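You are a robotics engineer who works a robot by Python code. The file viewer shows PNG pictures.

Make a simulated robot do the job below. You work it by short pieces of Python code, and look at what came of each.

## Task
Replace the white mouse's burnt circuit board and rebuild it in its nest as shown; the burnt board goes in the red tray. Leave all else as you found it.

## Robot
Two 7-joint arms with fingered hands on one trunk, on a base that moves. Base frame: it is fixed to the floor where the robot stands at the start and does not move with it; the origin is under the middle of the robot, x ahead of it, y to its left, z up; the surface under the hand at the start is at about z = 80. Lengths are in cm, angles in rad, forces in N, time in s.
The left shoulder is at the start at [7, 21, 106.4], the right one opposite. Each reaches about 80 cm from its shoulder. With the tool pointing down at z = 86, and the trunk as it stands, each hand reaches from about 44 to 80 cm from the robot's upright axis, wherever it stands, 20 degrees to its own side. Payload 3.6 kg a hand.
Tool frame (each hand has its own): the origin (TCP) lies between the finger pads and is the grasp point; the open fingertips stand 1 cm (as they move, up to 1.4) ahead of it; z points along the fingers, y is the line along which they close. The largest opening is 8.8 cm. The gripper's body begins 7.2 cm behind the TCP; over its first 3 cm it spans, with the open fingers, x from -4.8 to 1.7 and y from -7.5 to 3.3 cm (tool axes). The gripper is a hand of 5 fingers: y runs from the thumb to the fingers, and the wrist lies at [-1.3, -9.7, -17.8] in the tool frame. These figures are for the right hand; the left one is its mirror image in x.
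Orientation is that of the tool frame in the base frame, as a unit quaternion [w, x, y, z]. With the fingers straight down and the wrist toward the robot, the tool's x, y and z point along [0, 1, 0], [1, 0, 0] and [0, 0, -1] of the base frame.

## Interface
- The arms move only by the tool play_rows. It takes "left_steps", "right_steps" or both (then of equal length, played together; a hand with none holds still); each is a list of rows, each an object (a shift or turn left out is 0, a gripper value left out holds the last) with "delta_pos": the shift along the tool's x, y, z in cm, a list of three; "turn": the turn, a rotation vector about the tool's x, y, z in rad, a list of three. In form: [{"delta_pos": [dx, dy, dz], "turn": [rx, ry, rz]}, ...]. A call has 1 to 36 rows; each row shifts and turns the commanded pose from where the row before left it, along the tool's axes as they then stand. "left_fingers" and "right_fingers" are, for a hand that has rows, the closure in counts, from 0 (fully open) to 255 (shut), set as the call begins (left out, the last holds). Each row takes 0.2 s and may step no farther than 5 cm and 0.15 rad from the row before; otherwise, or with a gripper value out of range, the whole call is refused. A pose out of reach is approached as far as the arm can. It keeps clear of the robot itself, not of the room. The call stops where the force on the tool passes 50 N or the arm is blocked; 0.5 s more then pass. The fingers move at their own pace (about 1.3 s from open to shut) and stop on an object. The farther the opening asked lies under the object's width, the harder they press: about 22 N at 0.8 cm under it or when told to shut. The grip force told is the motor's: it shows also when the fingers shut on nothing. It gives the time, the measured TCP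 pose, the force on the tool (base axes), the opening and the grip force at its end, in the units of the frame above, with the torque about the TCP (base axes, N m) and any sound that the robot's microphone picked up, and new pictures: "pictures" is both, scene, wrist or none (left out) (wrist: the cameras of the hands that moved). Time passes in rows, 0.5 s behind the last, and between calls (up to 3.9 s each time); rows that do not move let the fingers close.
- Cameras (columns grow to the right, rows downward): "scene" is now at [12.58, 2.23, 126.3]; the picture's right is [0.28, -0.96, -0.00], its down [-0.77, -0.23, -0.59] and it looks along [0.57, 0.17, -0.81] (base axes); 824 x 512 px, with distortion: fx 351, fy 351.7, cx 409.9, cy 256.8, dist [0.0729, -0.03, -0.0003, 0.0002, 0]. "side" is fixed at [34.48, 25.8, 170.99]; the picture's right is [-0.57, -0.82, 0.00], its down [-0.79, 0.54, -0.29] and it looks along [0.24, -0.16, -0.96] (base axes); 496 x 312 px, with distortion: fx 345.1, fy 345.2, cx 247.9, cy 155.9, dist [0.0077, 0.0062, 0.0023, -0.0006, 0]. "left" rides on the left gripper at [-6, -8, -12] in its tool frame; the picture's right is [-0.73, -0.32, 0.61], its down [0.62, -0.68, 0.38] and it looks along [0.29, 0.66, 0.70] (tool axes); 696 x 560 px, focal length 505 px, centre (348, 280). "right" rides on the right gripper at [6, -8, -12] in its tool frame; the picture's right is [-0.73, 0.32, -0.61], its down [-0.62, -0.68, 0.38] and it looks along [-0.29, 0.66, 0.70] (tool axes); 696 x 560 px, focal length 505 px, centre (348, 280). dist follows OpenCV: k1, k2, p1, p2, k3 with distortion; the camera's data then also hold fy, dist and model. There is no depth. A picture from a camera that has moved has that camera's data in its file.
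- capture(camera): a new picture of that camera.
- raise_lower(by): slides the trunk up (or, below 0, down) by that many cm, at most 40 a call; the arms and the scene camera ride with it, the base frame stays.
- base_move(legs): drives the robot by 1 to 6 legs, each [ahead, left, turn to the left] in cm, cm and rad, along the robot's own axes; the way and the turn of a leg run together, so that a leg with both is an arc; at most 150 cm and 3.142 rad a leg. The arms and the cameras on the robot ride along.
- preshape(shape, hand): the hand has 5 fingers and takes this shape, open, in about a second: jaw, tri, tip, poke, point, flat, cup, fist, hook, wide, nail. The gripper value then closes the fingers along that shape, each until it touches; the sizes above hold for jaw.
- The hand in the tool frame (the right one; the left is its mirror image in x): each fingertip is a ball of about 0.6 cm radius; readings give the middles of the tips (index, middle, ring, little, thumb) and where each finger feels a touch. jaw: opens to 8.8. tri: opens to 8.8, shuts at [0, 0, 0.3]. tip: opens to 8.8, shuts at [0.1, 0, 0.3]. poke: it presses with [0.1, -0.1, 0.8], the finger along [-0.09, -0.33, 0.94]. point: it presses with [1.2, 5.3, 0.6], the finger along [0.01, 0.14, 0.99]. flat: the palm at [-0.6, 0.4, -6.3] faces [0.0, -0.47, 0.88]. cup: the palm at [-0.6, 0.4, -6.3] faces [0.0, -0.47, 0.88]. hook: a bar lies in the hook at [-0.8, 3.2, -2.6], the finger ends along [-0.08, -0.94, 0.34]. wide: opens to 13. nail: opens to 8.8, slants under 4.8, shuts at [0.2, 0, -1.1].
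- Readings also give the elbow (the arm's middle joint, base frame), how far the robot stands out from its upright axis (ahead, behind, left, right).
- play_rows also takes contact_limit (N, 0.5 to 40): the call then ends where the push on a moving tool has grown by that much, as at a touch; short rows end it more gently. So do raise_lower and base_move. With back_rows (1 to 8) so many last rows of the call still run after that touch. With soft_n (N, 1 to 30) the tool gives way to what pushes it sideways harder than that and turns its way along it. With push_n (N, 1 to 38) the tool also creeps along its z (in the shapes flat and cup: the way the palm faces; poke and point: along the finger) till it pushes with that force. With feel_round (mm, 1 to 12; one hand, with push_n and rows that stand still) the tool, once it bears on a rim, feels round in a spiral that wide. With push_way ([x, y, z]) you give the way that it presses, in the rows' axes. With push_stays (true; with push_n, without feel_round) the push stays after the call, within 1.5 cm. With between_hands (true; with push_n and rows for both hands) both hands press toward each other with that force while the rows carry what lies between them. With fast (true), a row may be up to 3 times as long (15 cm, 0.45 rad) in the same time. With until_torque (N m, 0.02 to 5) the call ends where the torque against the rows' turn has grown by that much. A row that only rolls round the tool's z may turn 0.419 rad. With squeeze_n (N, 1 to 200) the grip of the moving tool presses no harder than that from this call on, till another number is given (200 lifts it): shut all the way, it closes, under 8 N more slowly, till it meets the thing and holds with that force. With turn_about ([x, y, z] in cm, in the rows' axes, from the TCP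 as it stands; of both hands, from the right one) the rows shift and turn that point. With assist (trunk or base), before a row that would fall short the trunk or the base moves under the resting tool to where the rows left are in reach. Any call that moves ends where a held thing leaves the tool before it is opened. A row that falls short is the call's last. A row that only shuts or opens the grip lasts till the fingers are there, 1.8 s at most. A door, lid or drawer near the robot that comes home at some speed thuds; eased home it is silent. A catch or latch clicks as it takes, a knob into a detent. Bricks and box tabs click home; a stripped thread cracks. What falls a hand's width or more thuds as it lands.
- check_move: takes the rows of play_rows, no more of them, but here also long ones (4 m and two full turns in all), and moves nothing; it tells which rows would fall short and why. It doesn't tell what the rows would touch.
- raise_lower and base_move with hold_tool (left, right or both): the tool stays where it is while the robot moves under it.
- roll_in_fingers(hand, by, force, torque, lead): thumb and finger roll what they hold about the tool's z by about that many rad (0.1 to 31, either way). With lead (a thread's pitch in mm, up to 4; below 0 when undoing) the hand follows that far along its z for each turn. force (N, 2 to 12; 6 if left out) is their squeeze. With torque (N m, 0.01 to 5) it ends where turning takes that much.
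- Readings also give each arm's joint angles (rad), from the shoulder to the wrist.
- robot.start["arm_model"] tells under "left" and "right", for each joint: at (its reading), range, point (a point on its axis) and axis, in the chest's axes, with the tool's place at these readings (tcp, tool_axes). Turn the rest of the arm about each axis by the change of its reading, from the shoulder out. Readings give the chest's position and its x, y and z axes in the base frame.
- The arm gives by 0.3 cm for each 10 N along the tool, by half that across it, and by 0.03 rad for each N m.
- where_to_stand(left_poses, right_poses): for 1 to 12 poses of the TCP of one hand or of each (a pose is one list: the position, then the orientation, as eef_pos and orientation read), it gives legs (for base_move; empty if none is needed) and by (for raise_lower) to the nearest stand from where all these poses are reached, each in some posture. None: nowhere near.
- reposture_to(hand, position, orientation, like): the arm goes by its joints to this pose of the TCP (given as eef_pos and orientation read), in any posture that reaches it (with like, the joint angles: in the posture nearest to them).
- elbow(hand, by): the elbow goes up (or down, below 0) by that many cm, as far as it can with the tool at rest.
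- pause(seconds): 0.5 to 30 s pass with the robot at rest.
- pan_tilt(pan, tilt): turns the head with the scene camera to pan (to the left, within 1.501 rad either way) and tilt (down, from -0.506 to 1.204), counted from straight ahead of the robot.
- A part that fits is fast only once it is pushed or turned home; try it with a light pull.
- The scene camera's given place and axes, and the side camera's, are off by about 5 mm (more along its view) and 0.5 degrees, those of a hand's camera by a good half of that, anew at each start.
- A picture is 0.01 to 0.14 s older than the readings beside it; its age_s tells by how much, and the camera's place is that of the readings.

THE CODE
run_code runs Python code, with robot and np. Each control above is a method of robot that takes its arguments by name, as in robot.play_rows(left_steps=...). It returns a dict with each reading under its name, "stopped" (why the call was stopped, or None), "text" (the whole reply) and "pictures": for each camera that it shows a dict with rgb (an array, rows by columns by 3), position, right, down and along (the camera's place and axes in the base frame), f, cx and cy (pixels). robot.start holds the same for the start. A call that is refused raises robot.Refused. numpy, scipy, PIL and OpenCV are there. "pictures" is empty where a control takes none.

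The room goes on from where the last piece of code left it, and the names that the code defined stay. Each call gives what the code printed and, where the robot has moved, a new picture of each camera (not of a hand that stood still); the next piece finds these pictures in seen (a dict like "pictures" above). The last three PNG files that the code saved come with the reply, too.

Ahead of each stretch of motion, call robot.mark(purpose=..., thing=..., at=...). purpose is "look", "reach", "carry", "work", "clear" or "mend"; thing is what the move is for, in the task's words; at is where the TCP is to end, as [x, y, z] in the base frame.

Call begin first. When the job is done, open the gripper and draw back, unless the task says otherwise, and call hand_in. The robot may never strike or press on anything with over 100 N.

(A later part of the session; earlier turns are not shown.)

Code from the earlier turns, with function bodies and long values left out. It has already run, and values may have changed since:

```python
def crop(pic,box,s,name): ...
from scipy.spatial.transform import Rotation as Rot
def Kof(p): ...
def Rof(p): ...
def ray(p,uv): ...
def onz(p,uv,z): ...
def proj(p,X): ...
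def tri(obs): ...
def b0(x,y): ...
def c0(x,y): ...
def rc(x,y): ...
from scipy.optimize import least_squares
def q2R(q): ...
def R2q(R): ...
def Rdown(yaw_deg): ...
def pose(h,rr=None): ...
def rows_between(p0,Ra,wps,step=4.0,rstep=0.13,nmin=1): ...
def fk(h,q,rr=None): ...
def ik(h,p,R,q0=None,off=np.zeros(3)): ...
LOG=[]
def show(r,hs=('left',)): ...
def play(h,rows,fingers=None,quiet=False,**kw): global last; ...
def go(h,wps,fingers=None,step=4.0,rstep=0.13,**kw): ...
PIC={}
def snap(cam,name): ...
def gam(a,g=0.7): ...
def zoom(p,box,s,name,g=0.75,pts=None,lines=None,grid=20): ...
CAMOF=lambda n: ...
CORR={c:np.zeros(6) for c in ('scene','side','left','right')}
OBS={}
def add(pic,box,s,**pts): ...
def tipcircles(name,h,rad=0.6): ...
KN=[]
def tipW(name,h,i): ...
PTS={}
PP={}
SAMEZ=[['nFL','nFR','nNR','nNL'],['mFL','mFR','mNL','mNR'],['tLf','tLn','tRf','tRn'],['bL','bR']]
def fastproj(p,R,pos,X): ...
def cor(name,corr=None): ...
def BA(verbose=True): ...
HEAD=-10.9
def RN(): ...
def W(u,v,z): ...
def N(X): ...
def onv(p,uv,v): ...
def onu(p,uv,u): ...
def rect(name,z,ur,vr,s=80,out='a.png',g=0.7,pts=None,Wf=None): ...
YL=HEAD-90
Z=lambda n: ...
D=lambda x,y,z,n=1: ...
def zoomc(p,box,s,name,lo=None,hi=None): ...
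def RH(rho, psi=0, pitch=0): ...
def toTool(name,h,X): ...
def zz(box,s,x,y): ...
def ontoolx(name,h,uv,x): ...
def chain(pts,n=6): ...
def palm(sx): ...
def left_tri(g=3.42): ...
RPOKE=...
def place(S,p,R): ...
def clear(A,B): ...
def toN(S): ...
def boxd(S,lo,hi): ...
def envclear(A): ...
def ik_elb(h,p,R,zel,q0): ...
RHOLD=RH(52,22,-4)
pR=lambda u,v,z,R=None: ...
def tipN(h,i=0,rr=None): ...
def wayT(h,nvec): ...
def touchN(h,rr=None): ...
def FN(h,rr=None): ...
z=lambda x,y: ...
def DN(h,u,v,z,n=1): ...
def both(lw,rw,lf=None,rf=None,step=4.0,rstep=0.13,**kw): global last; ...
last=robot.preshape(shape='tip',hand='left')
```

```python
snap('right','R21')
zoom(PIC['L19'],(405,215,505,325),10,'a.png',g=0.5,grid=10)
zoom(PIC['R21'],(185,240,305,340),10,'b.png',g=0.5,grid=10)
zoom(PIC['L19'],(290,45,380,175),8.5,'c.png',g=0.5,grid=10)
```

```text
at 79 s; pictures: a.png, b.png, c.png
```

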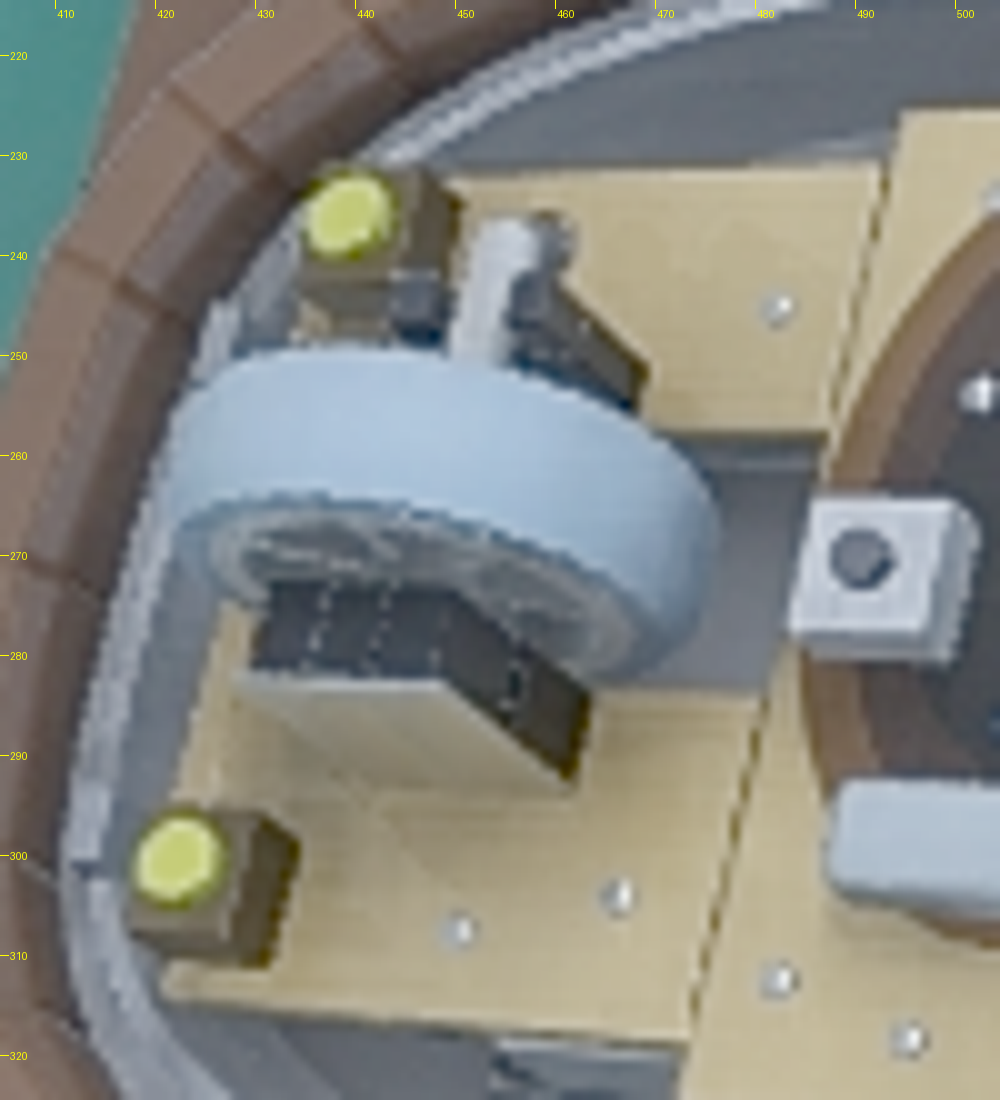

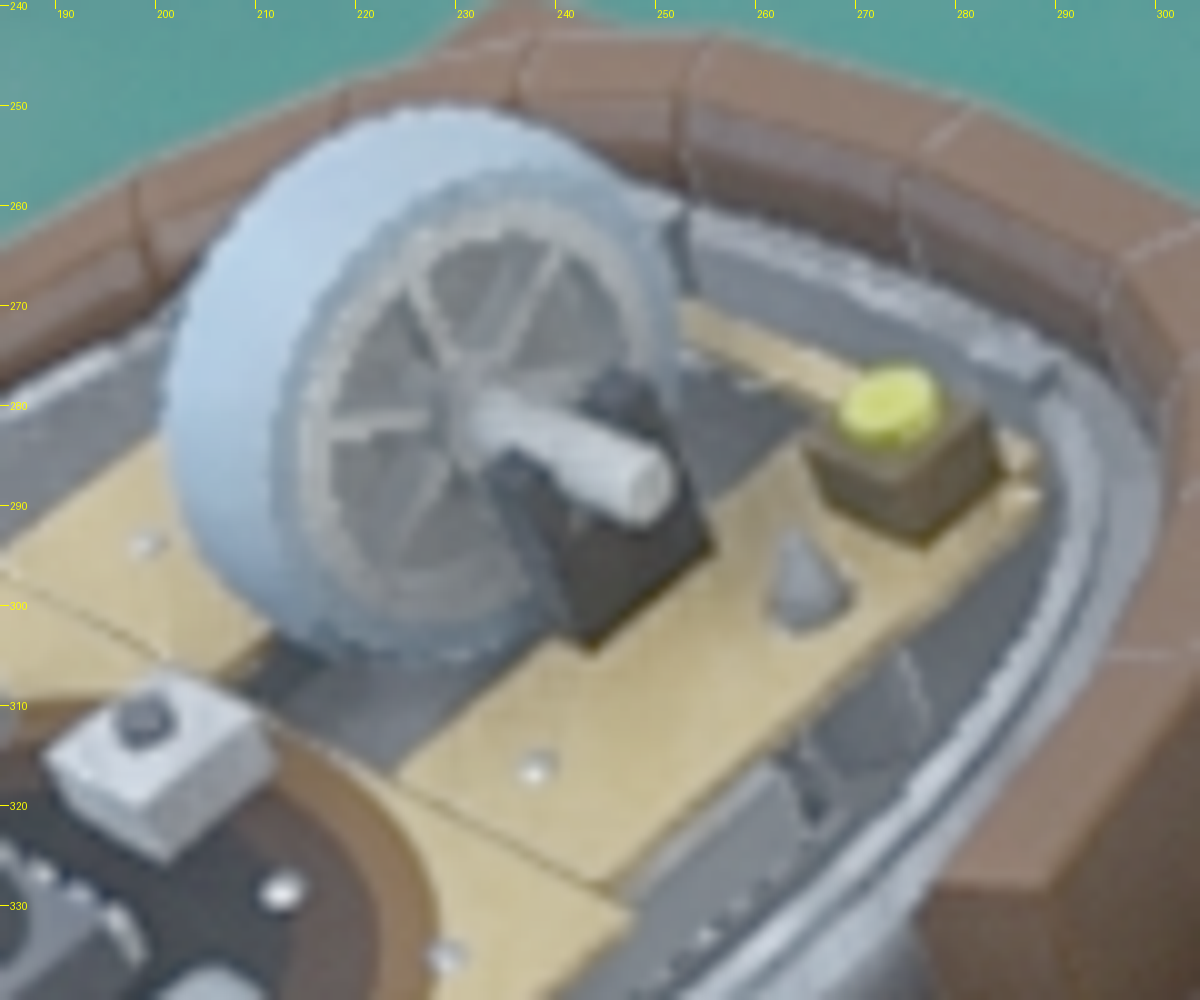

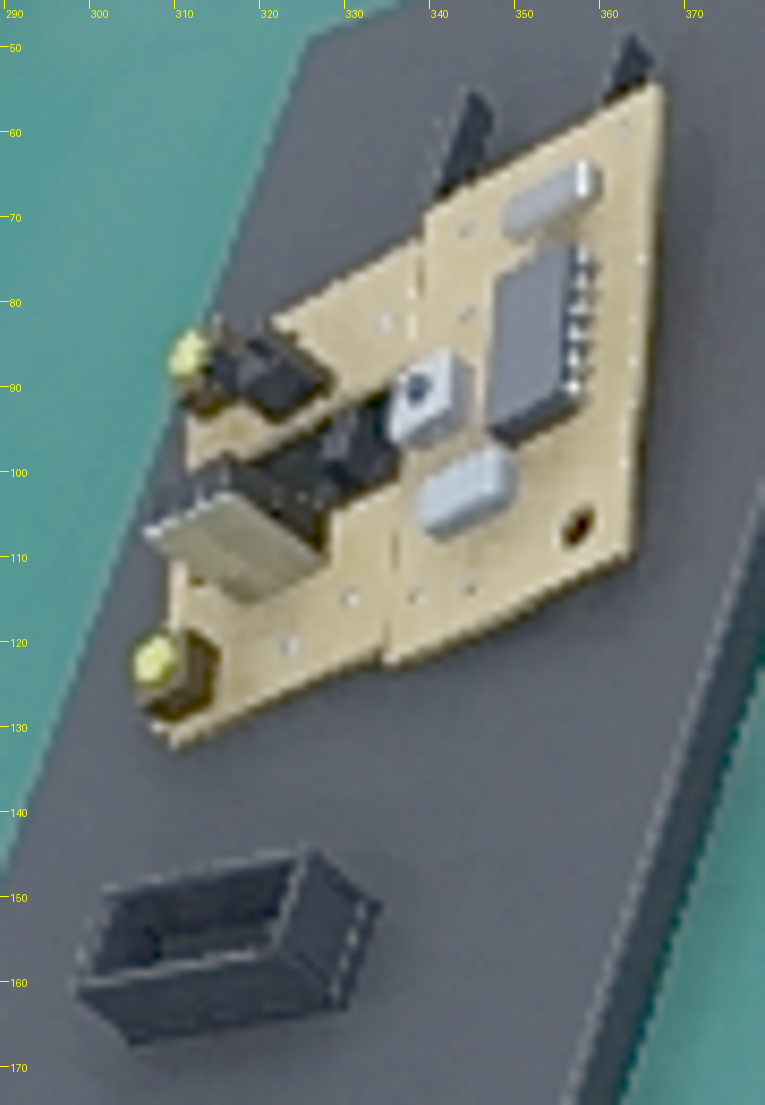

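```python
add('L19',(405,215),10,o_swR=(348,213),o_dpi=(861,558),o_s1=(778,305),o_s2=(980,393),o_stR=(903,108),o_forkRB=(648,368))
add('R21',(185,240),10,o_swR=(890,402),o_dpi=(146,717),o_s1=(535,770),o_s2=(283,890),o_stR=(633,915),o_forkRB=(592,652))
add('L19',(330,100),3.3,o_RR=(744,409),o_RL=(677,765),o_s3=(713,433),o_s4=(578,443),o_stL=(472,744),bossR=(1029,474),bR=(775,228),bL=(604,1110),tRn=(886,173),tRf=(709,190),nFR=(309,319),nFL=(151,899),wFRin=(516,345),wRRo=(945,283),wRLo=(845,916))
add('R20',(0,200),3.5,o_RR=(690,617),o_RL=(457,463),o_s3=(688,583),o_s4=(803,474),o_stL=(632,334),bossR=(386,810),bR=(1052,832),tRn=(1050,992),wRRo=(603,828),nFL=(826,137),o_swR=(958,281),o_dpi=(697,392))
OBS.pop('wFRin');OBS.pop('wRLo')
add('S11',(270,200),6.5,o_swR=(870,287),o_RR=(838,456),o_RL=(655,413),bossR=(752,556),o_dpi=(772,358))
BA(False)
for k in PTS:
    if k.startswith(('o_','boss','w','n','b','t','m')): print(k,N(PTS[k]))
```

```text
rms 0.4146650298488826 bad [('known', 'L1', [-0.2, -1.8])]
scene [0.24 0.25 0.58] [-0.14 -0.57 -0.15]
side [ 0.02  0.26 -0.37] [ 0.41 -0.21  0.12]
left [0.03 0.11 0.12] [-0.    0.11 -0.11]
right [-0.01  0.03  0.14] [ 0.32 -0.14  0.13]
nNR [-6.7  -4.73 81.4 ]
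nFR [ 6.76 -4.69 81.41]
nFL [ 6.76  4.71 81.4 ]
tLn [-1.13  7.   80.38]
tLf [ 1.18  7.   80.37]
bL [ 0.03  6.02 80.7 ]
tRn [-1.12 -6.9  80.37]
tRf [ 1.19 -6.92 80.37]
bR [ 0.04 -5.95 80.71]
nNL [-6.72  4.73 81.4 ]
mFL [21.02  1.92 80.46]
mNL [13.08  1.91 80.46]
mFR [ 20.97 -19.93  80.46]
mNR [ 13.11 -19.79  80.46]
blFL [  6.91 -28.05  80.96]
blbolt [  0.07 -26.68  80.6 ]
bltf [  1.14 -25.73  80.28]
bltn [ -1.13 -25.8   80.2 ]
wsNL [ 13.87 -32.77  80.75]
brFL [ -1.06 -14.46  80.36]
brNL [ -2.95 -14.43  80.36]
brNR [ -2.9  -17.38  80.4 ]
brFR [ -0.99 -17.4   80.36]
o_swR [ 4.04 -1.55 83.06]
o_dpi [ 1.28  0.02 82.96]
o_s1 [ 2.09 -1.29 82.59]
o_s2 [ 1.11 -0.88 82.59]
o_stR [ 1.75 -2.23 82.55]
o_forkRB [ 2.66 -1.   82.59]
o_RR [-0.76 -2.22 82.56]
o_RL [-0.78  2.25 82.56]
o_s3 [-0.49 -1.88 82.61]
o_s4 [ 1.19 -1.79 82.61]
o_stL [ 1.77  2.24 82.51]
bossR [-3.86 -1.35 82.5 ]
wRRo [-2.81 -3.64 82.7 ]
at 79 s; pictures: none, as the robot has not moved
```

```python
pl=cor('L19');pr=cor('R21');zl=lambda x,y:zz((405,215),10,x,y);zr=lambda x,y:zz((185,240),10,x,y)
ZB=82.56
a=N(onz(pl,zl(578,790),ZB));b=N(onz(pl,zl(592,690),ZB));print('enc rear-left bottom',a,'rear-right bottom',b)
zt=onu(pl,zl(443,682),a[0]);print('top',zt,onv(pl,zl(443,682),a[1]))
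for xy in [(443,682),(240,675),(455,590),(270,583),(315,672),(375,675)]: print(xy,N(onz(pl,zl(*xy),zt[2])))
print('fork',N(onz(pr,zr(592,652),ZB)),N(onz(pr,zr(715,545),ZB)),N(onz(pr,zr(555,636),ZB)))
print('fork tops',onv(pr,zr(525,460),-1.0),onv(pr,zr(645,378),-1.0),onv(pr,zr(490,462),-0.8))
print('axle',onu(pr,zr(650,483),3.03),onu(pr,zr(478,412),3.03))
print('post R',N(onz(pr,zr(808,595),ZB)),'post L',N(onz(pl,zz((330,100),3.3,640,724),ZB)))
X=N(onz(pr,zr(808,595),ZB));print('post tip',onu(pr,zr(793,533),X[0]))
print('slot',[N(onz(pl,zl(*xy),ZB)).round(2).tolist() for xy in [(828,432),(765,692),(888,163),(692,1040),(163,995)]],[N(onz(pr,zr(*xy),ZB)).round(2).tolist() for xy in [(398,777),(808,410),(1040,495),(607,888)]])
def circ(c,r,n=48,axis='v'):
    t=np.linspace(0,2*np.pi,n+1)
    return np.array([np.array(c)+r*(np.array([np.cos(w),0,np.sin(w)]) if axis=='v' else np.array([np.cos(w),np.sin(w),0])) for w in t])
def PN(name,pts): return proj(cor(name),[W(*x) for x in pts])
def wheel_lines(c,r=1.1,hw=0.33,lr=1.35,ll=0.7):
    c=np.array(c);e=np.array([0,1.,0])
    return [circ(c+hw*e,r),circ(c-hw*e,r),np.array([c+ll*e,c-lr*e]),circ(c-lr*e,0.14)]
wl=wheel_lines((3.03,0,83.38),1.08,0.33,1.38)
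zoom(PIC['L19'],(405,215,505,325),10,'a.png',g=0.5,grid=10,lines=[PN('L19',l) for l in wl])
zoom(PIC['R21'],(185,240,305,340),10,'b.png',g=0.5,grid=10,lines=[PN('R21',l) for l in wl])
```

```text
enc rear-left bottom [ 2.52  0.94 82.56] rear-right bottom [ 2.57  0.49 82.56]
top [ 2.52  0.95 83.77] [ 2.53  0.94 83.76]
(443, 682) [ 2.52  0.95 83.77]
(240, 675) [ 3.48  0.96 83.77]
(455, 590) [ 2.57  0.54 83.77]
(270, 583) [ 3.45  0.54 83.77]
(315, 672) [ 3.13  0.93 83.77]
(375, 675) [ 2.84  0.93 83.77]
fork [ 2.69 -0.96 82.56] [ 3.4  -0.95 82.56] [ 2.68 -0.74 82.56]
fork tops [ 2.72 -1.   83.58] [ 3.36 -1.   83.52] [ 2.69 -0.8  83.52]
axle [ 3.03 -1.3  83.34] [ 3.03 -0.22 83.29]
post R [ 3.37 -1.55 82.56] post L [-0.28  1.81 82.56]
post tip [ 3.37 -1.61 82.93]
slot [[1.76, -0.72, 82.56], [1.78, 0.46, 82.56], [1.77, -1.97, 82.56], [1.75, 1.98, 82.56], [4.29, 2.01, 82.56]] [[1.78, -0.77, 82.56], [4.21, -0.68, 82.56], [4.28, -2.01, 82.56], [1.78, -2.05, 82.56]]
at 79 s; pictures: a.png, b.png
```

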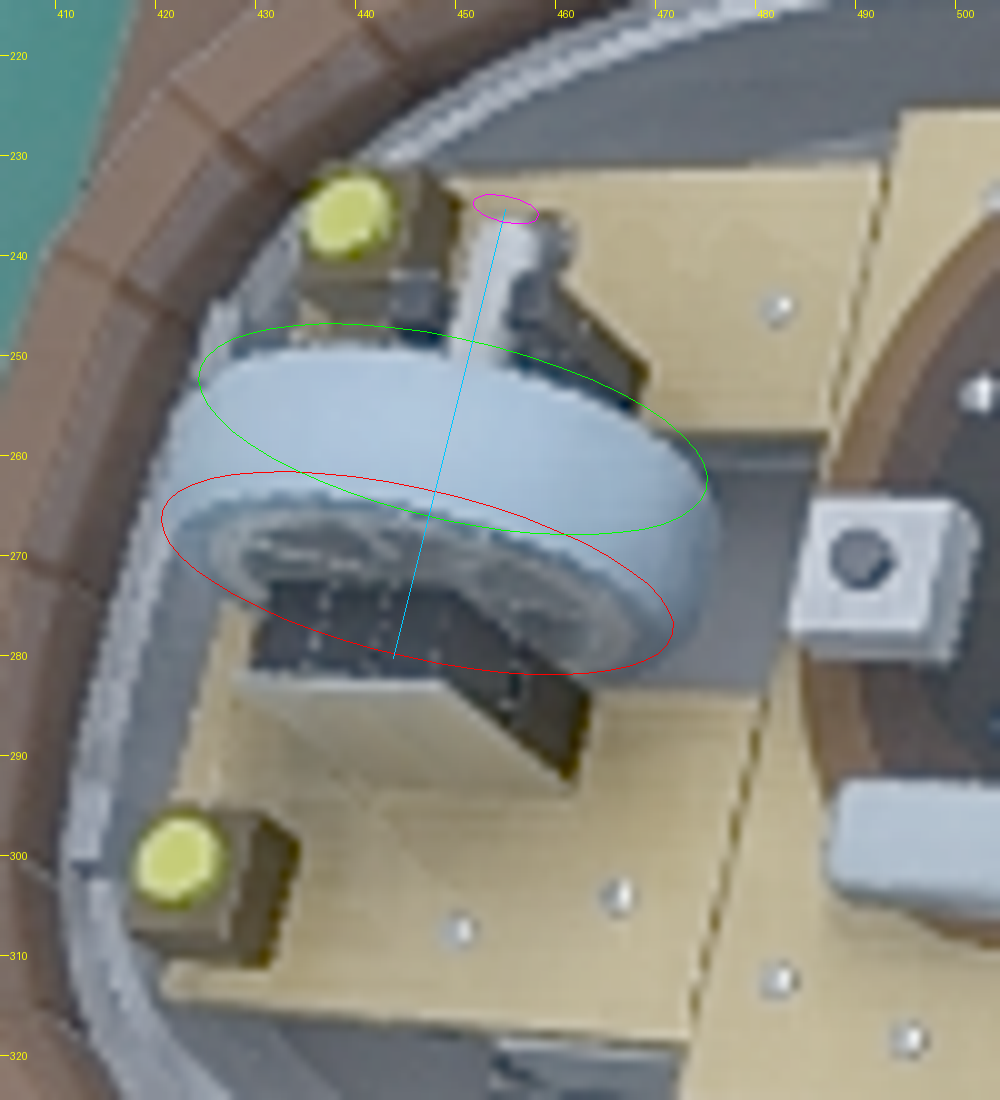

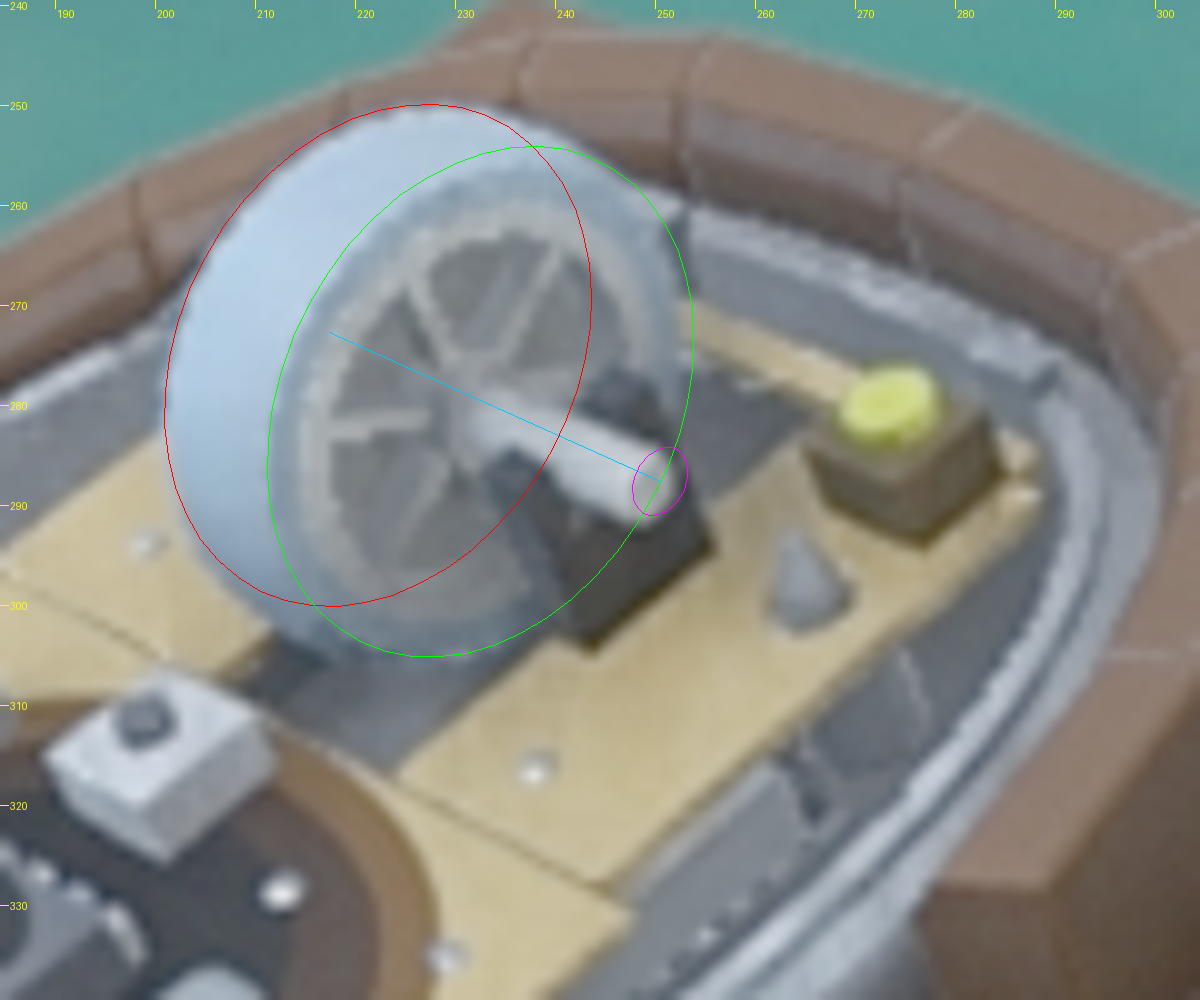

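```python
def left_tip(g):
    return np.array(chain([(0,g,0.3,.6),(-0.1,g+.5,-1.0,.7),(-0.4,g*0.7+1.4,-3.1,.78),(-0.7,2.8,-7.3,.85)])+chain([(0.8,-.3,-3.5,.6),(0.8,.7,-2.2,.7),(0.9,2.7,-3.2,.78),(0.9,3,-7.8,.85)])
      +chain([(2.1,-.5,-4.6,.6),(2.2,0.6,-2.9,.7),(2.3,2.6,-3.3,.78),(2.4,2.7,-7.6,.85)])+chain([(3.1,-.7,-5.1,.6),(3.3,.3,-3.6,.7),(3.5,2.1,-4,.75),(3.9,2.2,-7.3,.85)])
      +chain([(0,-g,0.3,.6),(0,-g-.8,-1.4,.8),(0,-g*0.5-2.3,-4.5,1.1),(0,-3.8,-8.5,1.6)])+palm(-1))
RA=place(RPOKE,*pose('right'))
WC=np.array([3.02,0.03,83.33])
for p_ in [W(3,0,84),W(3,0,87),W(10,-4,87),W(17,-8,82),W(18.5,-13,82),W(12,-8,86)]:
    print(round(clear(place(left_tip(2),p_,Rdown(HEAD)),RA),2),ik('left',p_,Rdown(HEAD)))
robot.mark(purpose="reach", thing="scroll wheel", at=W(3.02,0.03,84.05).tolist())
go('left',[(W(3.0,0.8,87.3),Rdown(HEAD-4)),(W(3.02,0.03,85.6),Rdown(HEAD),2)],fingers=160,step=3)
print(N(pose('left')[0]),tipN('left',0),tipN('left',4))
snap('left','L20');snap('right','R22')
zoom(PIC['L20'],(280,250,600,560),3.5,'a.png',g=0.55,lines=tipcircles('L20','left')[0:5:4])
zoom(PIC['R22'],(100,150,330,400),4.5,'b.png',g=0.55,lines=tipcircles('R22','left')[0:5:4])
```

```text
5.63 (array([ 1.84,  0.64, -2.03,  2.17,  0.89, -1.11,  1.57]), np.float64(0.00014144964275249774))
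6.27 (array([ 1.94,  0.64, -2.03,  2.18,  0.99, -1.1 ,  1.55]), np.float64(0.00013384898511360765))
5.07 (array([ 1.87,  0.43, -1.97,  1.86,  1.08, -1.05,  1.44]), np.float64(7.717906056352188e-05))
3.6 (array([ 1.63,  0.22, -1.86,  1.45,  1.02, -1.03,  1.27]), np.float64(7.250375764269644e-05))
5.81 (array([ 1.6 ,  0.06, -1.83,  1.27,  1.05, -1.04,  1.25]), np.float64(9.044519579552136e-05))
3.24 (array([ 1.83,  0.29, -1.96,  1.72,  1.1 , -1.05,  1.45]), np.float64(7.702932807058266e-05))
left pos [47.61, 7.27, 85.41] yaw -10.6 z [0.001, -0.004, -1.0] F [0.0, 0.6, 0.7] T [-0.01, 0.0, -0.04] gap 3.12 grip 0.0 tip
   tips [[0.02, 2.24, 0.38], [0.76, -0.34, -3.91], [2.13, -0.62, -4.67], [3.08, -0.72, -5.07], [0.0, -2.26, 0.26]] q [1.599, 0.71, -1.723, 2.178, 0.862, -1.299, 1.419]
   t 81.1 stopped None | left joints allow a turn about the tool's z of: [2.618, -1.92]
[ 3.16  0.12 85.41] [ 5.4   0.15 85.03] [ 0.9   0.11 85.15]
at 81 s; pictures: scene, left, side, a.png, b.png
```

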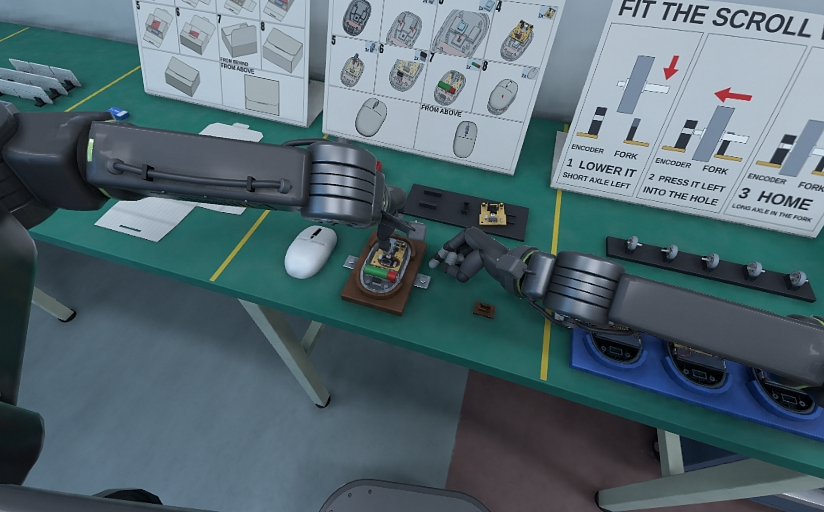

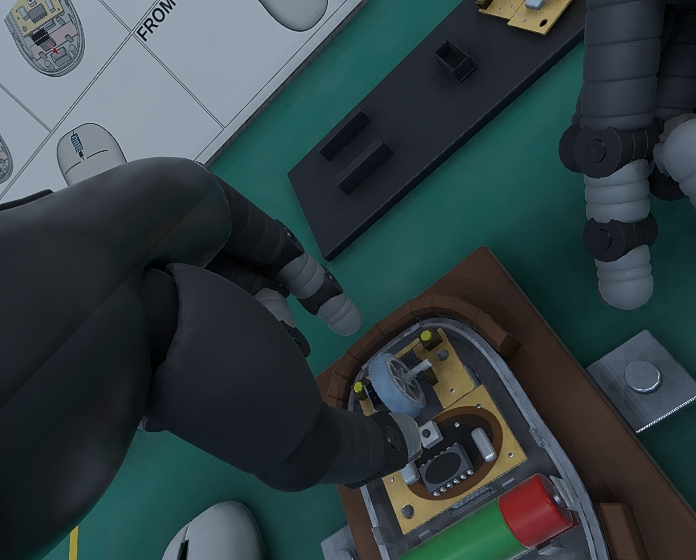

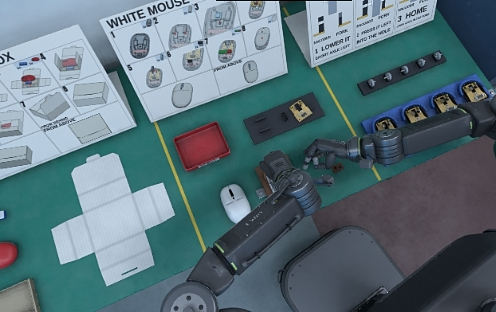

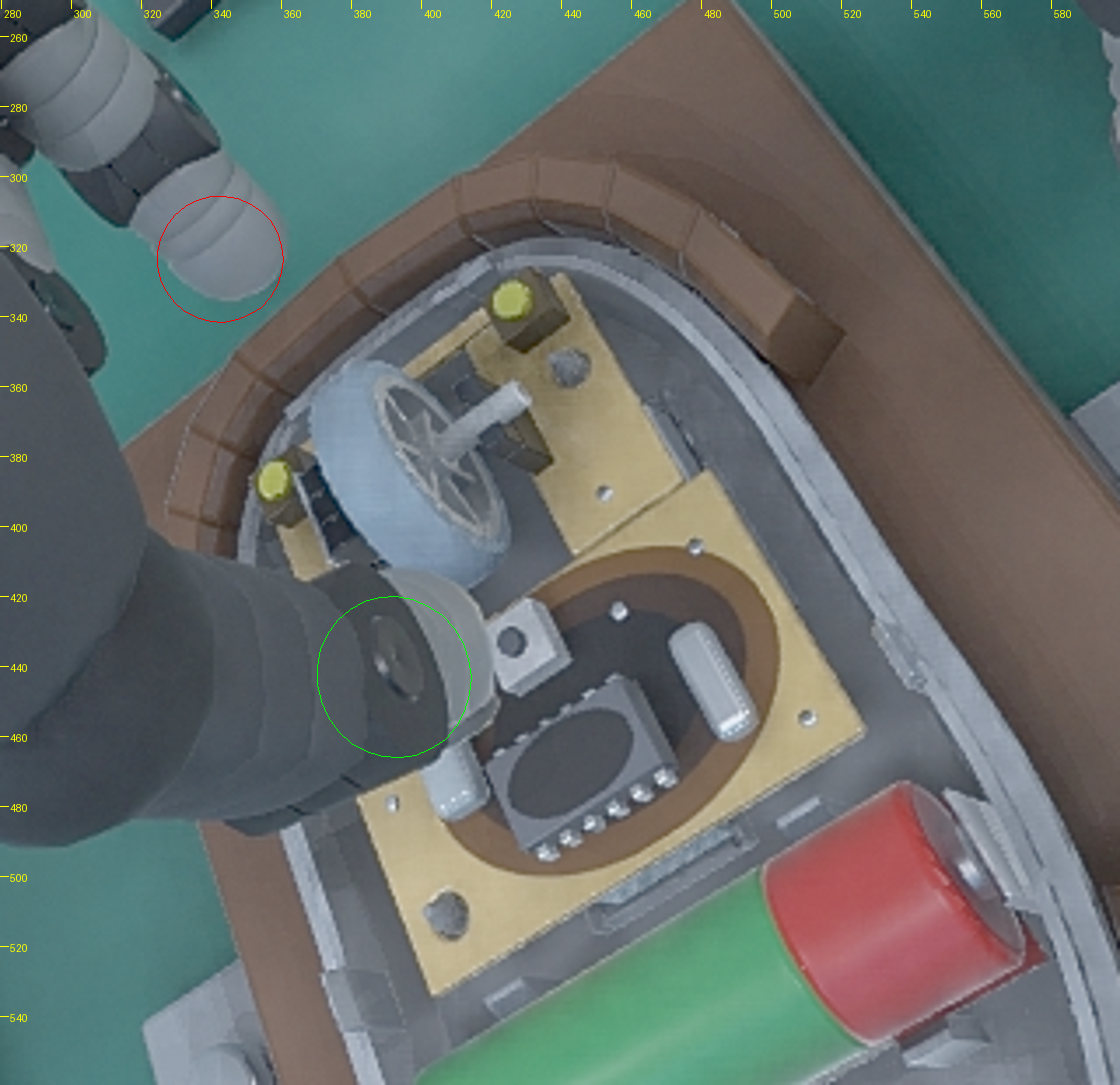

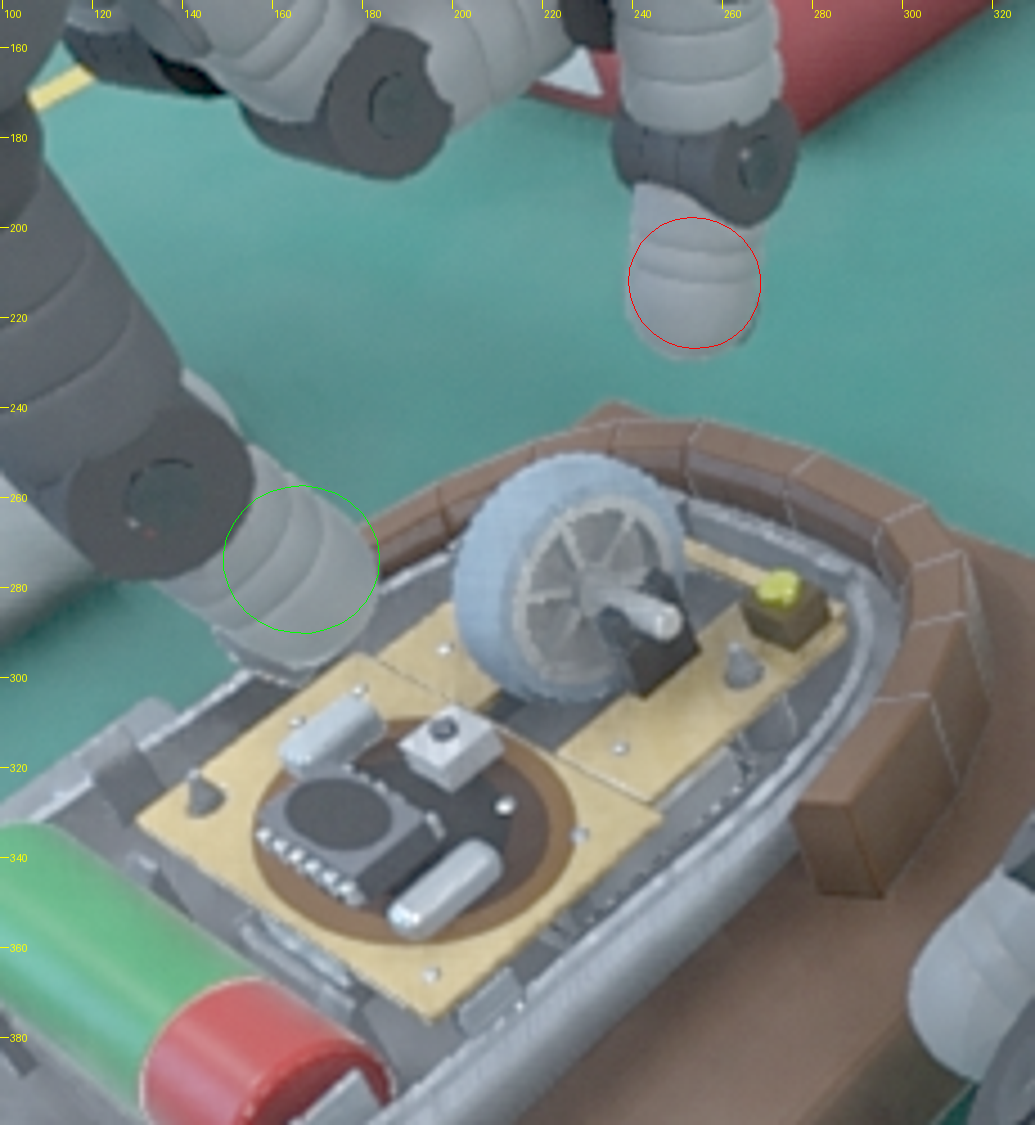

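```python
import inspect
def BA(verbose=False,sp=0.07,sr=0.002):
    names=[k for k,v in OBS.items() if len(v)>=2]
    cams=list(CORR); pics=sorted({n for k in names for n in OBS[k]}|{k[0] for k in KN})
    RR={n:Rof(PIC[n]) for n in pics}
    X0=[PTS[k] if k in PTS else tri([(cor(n),uv) for n,uv in OBS[k].items()])[0] for k in names]
    x0=np.r_[np.concatenate([CORR[c] for c in cams]),np.concatenate([PP.get(n,np.zeros(6)) for n in pics]),np.concatenate(X0)]
    nc=6*len(cams);npp=6*len(pics)
    def f(x,det=False):
        res=[];C={c:x[6*i:6*i+6] for i,c in enumerate(cams)};cp={};cp0={}
        for c in cams:
            s=(0.5,0.009) if c in('scene','side') else (0.25,0.005)
            res+=list(C[c][:3]/s[0])+list(C[c][3:]/s[1])
        for i,n in enumerate(pics):
            e=x[nc+6*i:nc+6*i+6];res+=list(e[:3]/sp)+list(e[3:]/sr)
            c=C[CAMOF(n)]+e
            cp[n]=(Rot.from_rotvec(c[3:]).as_matrix()@RR[n],np.array(PIC[n]['position'])+RR[n].T@c[:3])
        X={k:x[nc+npp+3*i:nc+npp+3*i+3] for i,k in enumerate(names)};dd=[]
        for k in names:
            for n,uv in OBS[k].items():
                e=fastproj(PIC[n],*cp[n],X[k])-uv;res+=list(e/0.5);dd.append((k,n,e))
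        for n,Xk,uv,s in KN:
            c=C[CAMOF(n)]
            cc=cp[n] if n[0] in 'SD' else (Rot.from_rotvec(c[3:]).as_matrix()@RR[n],np.array(PIC[n]['position'])+RR[n].T@c[:3])
            e=fastproj(PIC[n],*cc,Xk)-uv;res+=list(e/(2*s));dd.append(('known',n,e))
        for g in SAMEZ:
            g=[k for k in g if k in X]
            for k in g[1:]: res.append((X[k][2]-X[g[0]][2])/0.02)
        return (C,X,dd) if det else np.array(res)
    s=least_squares(f,x0,loss='soft_l1',f_scale=2.0,x_scale='jac',max_nfev=15)
    C,X,dd=f(s.x,True);CORR.update(C);PTS.update(X)
    for i,n in enumerate(pics): PP[n]=s.x[nc+6*i:nc+6*i+6]
    print('rms',np.sqrt(np.mean([e@e for _,_,e in dd])),'bad',[(k,n,e.round(1).tolist()) for k,n,e in dd if np.linalg.norm(e)>1.5])
    for c in cams: print(c,C[c][:3],np.degrees(C[c][3:]))
add('L20',(280,250),3.5,o_swR=(512,300),o_swL=(275,480),o_dpi=(511,641),o_s1=(604,493),o_s2=(619,611),o_s3=(808,718),o_s4=(696,546),o_RR=(865,732),o_RL=(434,995),o_stR=(707,469))
add('L19',(405,215),10,o_swL=(180,860))
PP['R22']=PP['R21'].copy()
SAMEZ.append(['o_s1','o_s2','o_s3','o_s4']);SAMEZ.append(['o_RR','o_RL','o_stR','o_stL'])
OBS['mFL']['L20']=(287.5,174);OBS['mNL']['L20']=(327,255)
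BA()
for k in PTS:
    if k.startswith(('o_',)): print(k,N(PTS[k]))
for n in ('L1','L19','L20'):
    t,R=PIC[n]['left_pose'];print(n,R.T@(PIC[n]['position']-t),PP[n][:3],np.degrees(PP[n][3:]))
PP['R22']=PP['R21'].copy();print(PIC['R22']['position'],PIC['R21']['position'],PIC['R20']['position'])
for nm,a,b in [('idx',(226,243),(693,293)),('th',(425,655),(303,597))]:
    X,e=tri([(cor('L20'),zz((280,250),3.5,*a)),(cor('R22'),zz((100,150),4.5,*b))]);print(nm,N(X),e)
def truepose(name,h):
    # tool pose implied by the picture's own fitted offset
    t,R=PIC[name][h+'_pose'];a=cor(name);sv=PP.pop(name,None);b=cor(name)
    if sv is not None:PP[name]=sv
    dR=Rof(a).T@Rof(b);return a['position']+dR@(t-b['position']),dR@R
t,R=truepose('L20','left');print(N(t),RN().T@R)
```

```text
rms 0.5483535882909659 bad [('known', 'L1', [0.8, -2.4]), ('known', 'L1', [0.3, -3.3]), ('known', 'L1', [0.8, -1.5]), ('known', 'L1', [0.6, -1.7])]
scene [0.21 0.13 0.53] [-0.06 -0.61 -0.09]
side [-0.04  0.26 -0.41] [ 0.37 -0.24  0.15]
left [0.02 0.13 0.12] [-0.06  0.17 -0.04]
right [0.03 0.03 0.18] [ 0.23 -0.09  0.19]
o_swR [ 4.09 -1.54 83.07]
o_dpi [ 1.34  0.02 82.96]
o_s1 [ 2.15 -1.28 82.61]
o_s2 [ 1.16 -0.88 82.61]
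o_stR [ 1.8  -2.21 82.56]
o_forkRB [ 2.71 -0.99 82.61]
o_RR [-0.72 -2.21 82.55]
o_RL [-0.72  2.25 82.55]
o_s3 [-0.44 -1.88 82.61]
o_s4 [ 1.25 -1.78 82.62]
o_stL [ 1.81  2.25 82.54]
o_swL [ 4.08  1.56 83.08]
L1 [ -5.82  -8.1  -11.93] [-0.02 -0.02  0.02] [0.01 0.02 0.07]
L19 [ -6.02  -7.94 -11.85] [-0.    0.06 -0.01] [ 0.05 -0.04 -0.05]
L20 [ -6.01  -7.96 -11.89] [ 0.06  0.18 -0.11] [0.09 0.   0.02]
[36.6  -6.65 95.54] [36.59 -6.6  95.55] [36.6  -6.59 95.54]
idx [ 5.34  0.11 85.  ] [0.03, 0.03]
th [ 0.73 -0.1  85.01] [0.01, 0.01]
[ 2.93  0.17 85.38] [[-0.01  1.    0.  ]
 [ 1.    0.01 -0.  ]
 [-0.    0.   -1.  ]]
at 81 s; pictures: none, as the robot has not moved
```

```python
NC=W(0.05,0.005,0)
LM={k:PTS[k].copy() for k in PTS}
MOUNT={}
for h,pre,mp in (('left','L',[-6,-8,-12.]),('right','R',[6,-8,-12.])):
    Ms=[Rot.from_matrix(Rof(p)@p[h+'_pose'][1]) for n,p in PIC.items() if n[0]==pre and h+'_pose' in p]
    M=Rot.concatenate(Ms).mean().as_matrix();MOUNT[h]=(np.array(mp),M)
    print(h,M.round(3).tolist(),np.mean([p[h+'_pose'][1].T@(p['position']-p[h+'_pose'][0]) for n,p in PIC.items() if n[0]==pre and h+'_pose' in p],0))
def truepose(name):
    h=CAMOF(name);p=PIC[name];e=PP.get(name,np.zeros(6));R=Rof(p)
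    pos=np.array(p['position'])+R.T@e[:3];Rc=Rot.from_rotvec(e[3:]).as_matrix()@R
    Rt=Rc.T@MOUNT[h][1];return pos-Rt@MOUNT[h][0],Rt
def pnp(name,obs,sp=0.08,sr=0.002,lm=None):
    lm=lm or LM;p=PIC[name];R=Rof(p);c0=CORR[CAMOF(name)]
    def f(e):
        c=c0+e;Rc=Rot.from_rotvec(c[3:]).as_matrix()@R;pos=np.array(p['position'])+R.T@c[:3]
        return np.r_[np.concatenate([(fastproj(p,Rc,pos,lm[k])-uv)/0.4 for k,uv in obs.items()]),e[:3]/sp,e[3:]/sr]
    s=least_squares(f,np.zeros(6),loss='soft_l1');PP[name]=s.x
    return {k:(s.fun[2*i:2*i+2]*0.4).round(1).tolist() for i,k in enumerate(obs)}
def picks(box,s,**pts): return {k:zz(box,s,*xy) for k,xy in pts.items()}
print(pnp('R22',picks((100,150),4.5,o_swR=(778,587),o_dpi=(445,729),o_s1=(620,748),o_s2=(505,805),o_s3=(432,974),o_s4=(582,834),o_RR=(433,1022),o_RL=(136,820),o_stR=(663,818))))
t,R=truepose('L20');print(N(t),RN().T@R)
for nm,a,b in [('idx',(226,243),(693,293)),('th',(415,660),(303,597))]:
    X,e=tri([(cor('L20'),zz((280,250),3.5,*a)),(cor('R22'),zz((100,150),4.5,*b))]);print(nm,N(X),e,R.T@(X-t))
def ballline(name,X,rad):
    p=cor(name);v=X-p['position'];v/=np.linalg.norm(v);a=np.cross(v,[0,0,1]);a/=np.linalg.norm(a);b=np.cross(v,a)
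    return proj(p,[X+rad*(np.cos(w)*a+np.sin(w)*b) for w in np.linspace(0,2*np.pi,30)])
tp=[t+R@np.array(x) for x in ([0.0,2.26,0.35],[0,-2.26,0.3])]
wl=wheel_lines(WC,1.08,0.32,1.33)
zoom(PIC['L20'],(300,280,480,480),5.5,'a.png',g=0.55,lines=[ballline('L20',x,0.6) for x in tp]+[PN('L20',l) for l in wl])
zoom(PIC['R22'],(120,170,300,330),6,'b.png',g=0.55,lines=[ballline('R22',x,0.6) for x in tp]+[PN('R22',l) for l in wl])
```

```text
left [[-0.726, -0.323, 0.607], [0.623, -0.682, 0.383], [0.29, 0.657, 0.696]] [ -5.94  -7.95 -11.95]
right [[-0.726, 0.322, -0.608], [-0.623, -0.682, 0.383], [-0.291, 0.657, 0.696]] [  5.9   -7.95 -12.04]
{'o_swR': [0.2, 0.0], 'o_dpi': [-0.2, -0.1], 'o_s1': [-0.1, 0.2], 'o_s2': [0.3, -0.1], 'o_s3': [0.1, 0.1], 'o_s4': [-0.3, 0.1], 'o_RR': [0.0, -0.3], 'o_RL': [-0.1, 0.5], 'o_stR': [0.0, -0.7]}
[ 2.97  0.15 85.29] [[-0.01  1.    0.  ]
 [ 1.    0.01 -0.  ]
 [-0.    0.   -1.  ]]
idx [ 5.28  0.1  85.01] [0.04, 0.04] [-0.06  2.31  0.29]
th [ 0.73  0.03 84.92] [0.01, 0.01] [-0.1  -2.23  0.36]
at 81 s; pictures: a.png, b.png
```

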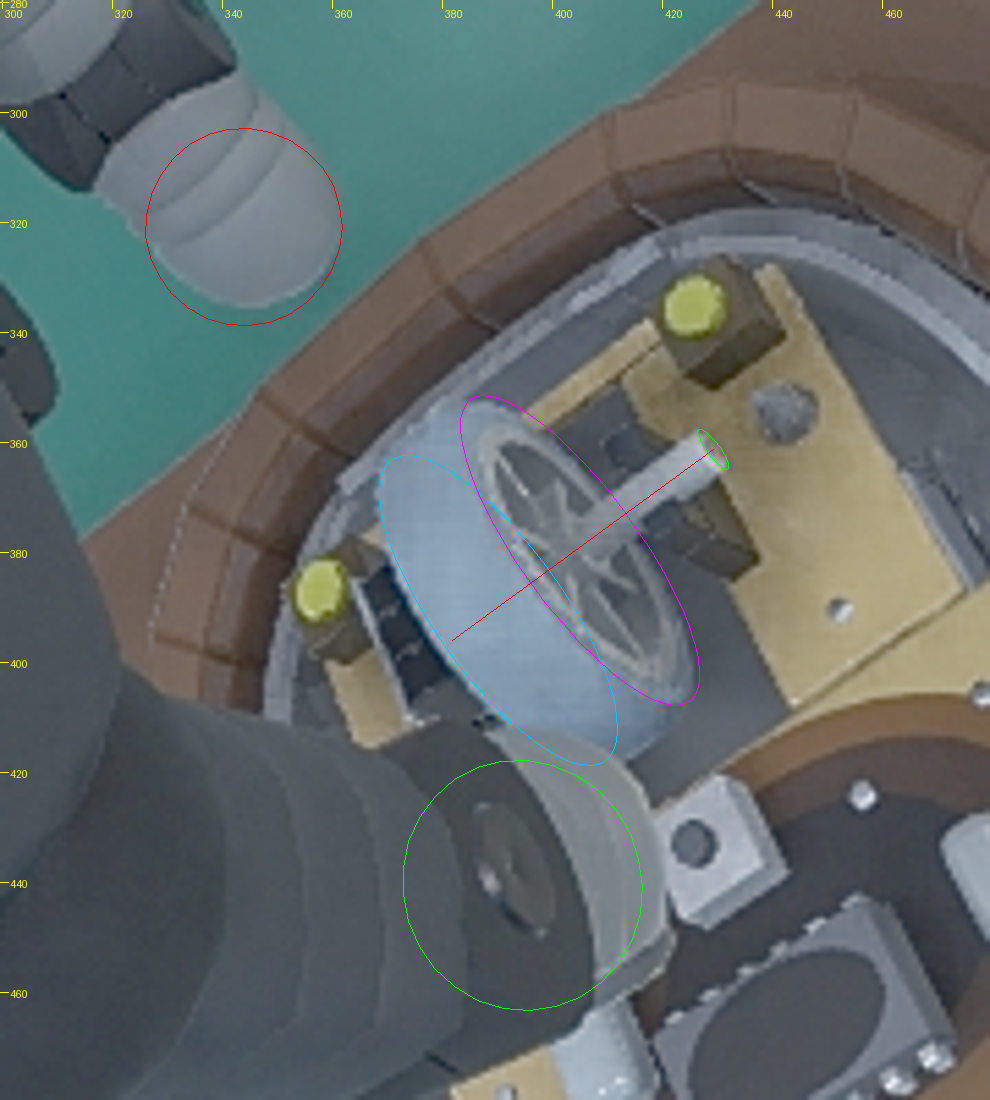

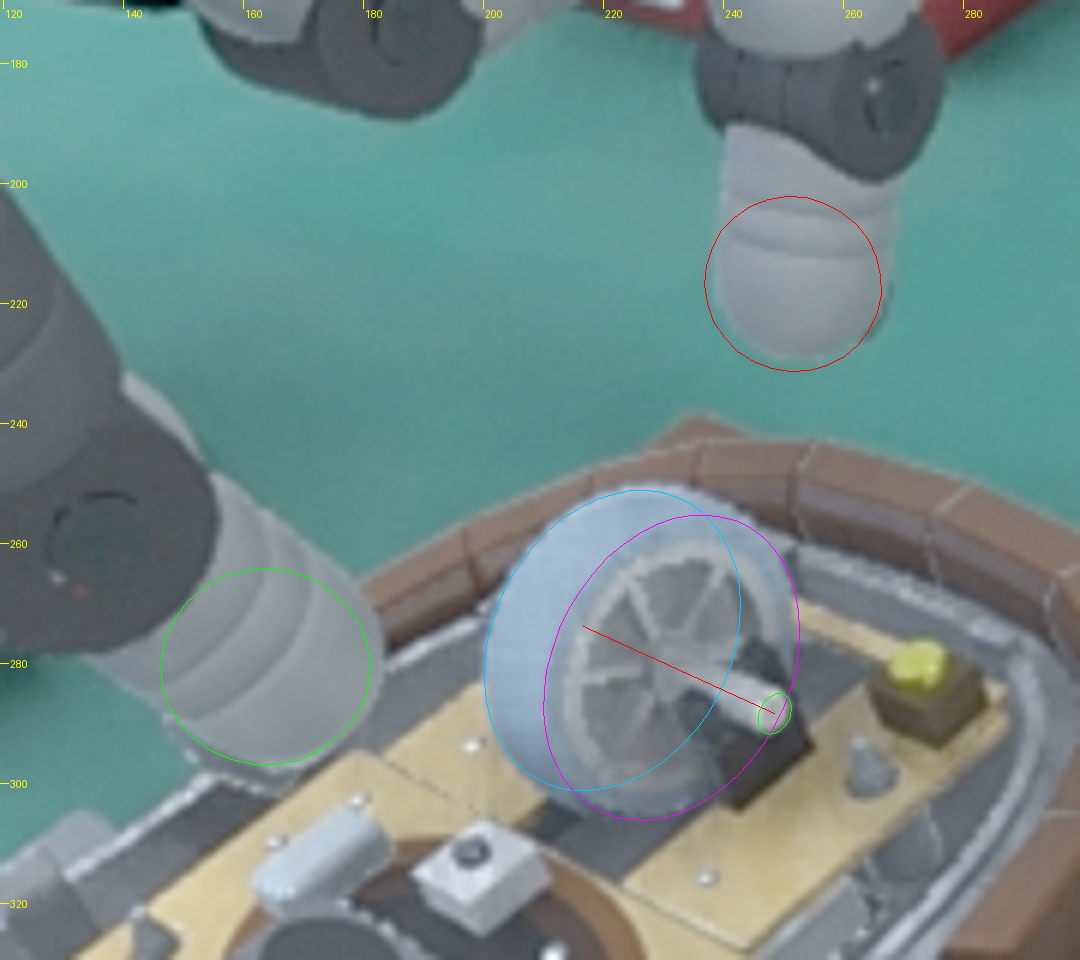

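```python
def dmove(h,u,v,z,n=1,**kw):
    return play(h,DN(h,u,v,z,n),**kw)
dmove('left',0.02,-0.03,-1.27,4,contact_limit=3,quiet=True);print(N(pose('left')[0]),last['stopped'])
play('left',Z(1),fingers=255,squeeze_n=9)
print(N(pose('left')[0]),touchN('left'),FN('left'))
snap('left','L21');snap('right','R23');PP['R23']=PP['R22'].copy()
zoom(PIC['L21'],(300,280,520,500),5,'a.png',g=0.55)
zoom(PIC['R23'],(120,190,310,390),5.5,'b.png',g=0.55,lines=[PN('R23',l) for l in wl])
```

```text
[ 3.01  0.21 84.2 ] None
left pos [47.61, 7.38, 84.3] yaw -10.7 z [0.001, -0.004, -1.0] F [0.7, -0.2, 2.3] T [0.03, -0.03, 0.0] gap 1.48 grip 5.3 tip
   tips [[-0.04, 1.29, 0.44], [0.73, -0.31, -4.22], [2.11, -0.61, -4.85], [3.0, -0.69, -5.39], [0.0, -1.53, 0.22]] q [1.689, 0.688, -1.864, 2.173, 0.852, -1.216, 1.494]
   t 83.6 stopped None | left_mean force: [0.33, -0.14, 0.66] | left_touch: [[0.01, 1.03, 0.51], -, -, -, [0.01, -1.1, 0.45]] | right_mean force: [0.12, 0.04, -0.02] | left joints allow a turn about the tool's z of: [2.618, -2.094]
[ 3.09  0.22 84.3 ] [(0, [4.12, 0.23, 83.79], [-0.26, 0.05, -0.07]), (4, [1.99, 0.23, 83.85], [0.43, 0.01, -0.23])] [ 0.35 -0.08  0.66]
at 84 s; pictures: scene, left, side, a.png, b.png
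```

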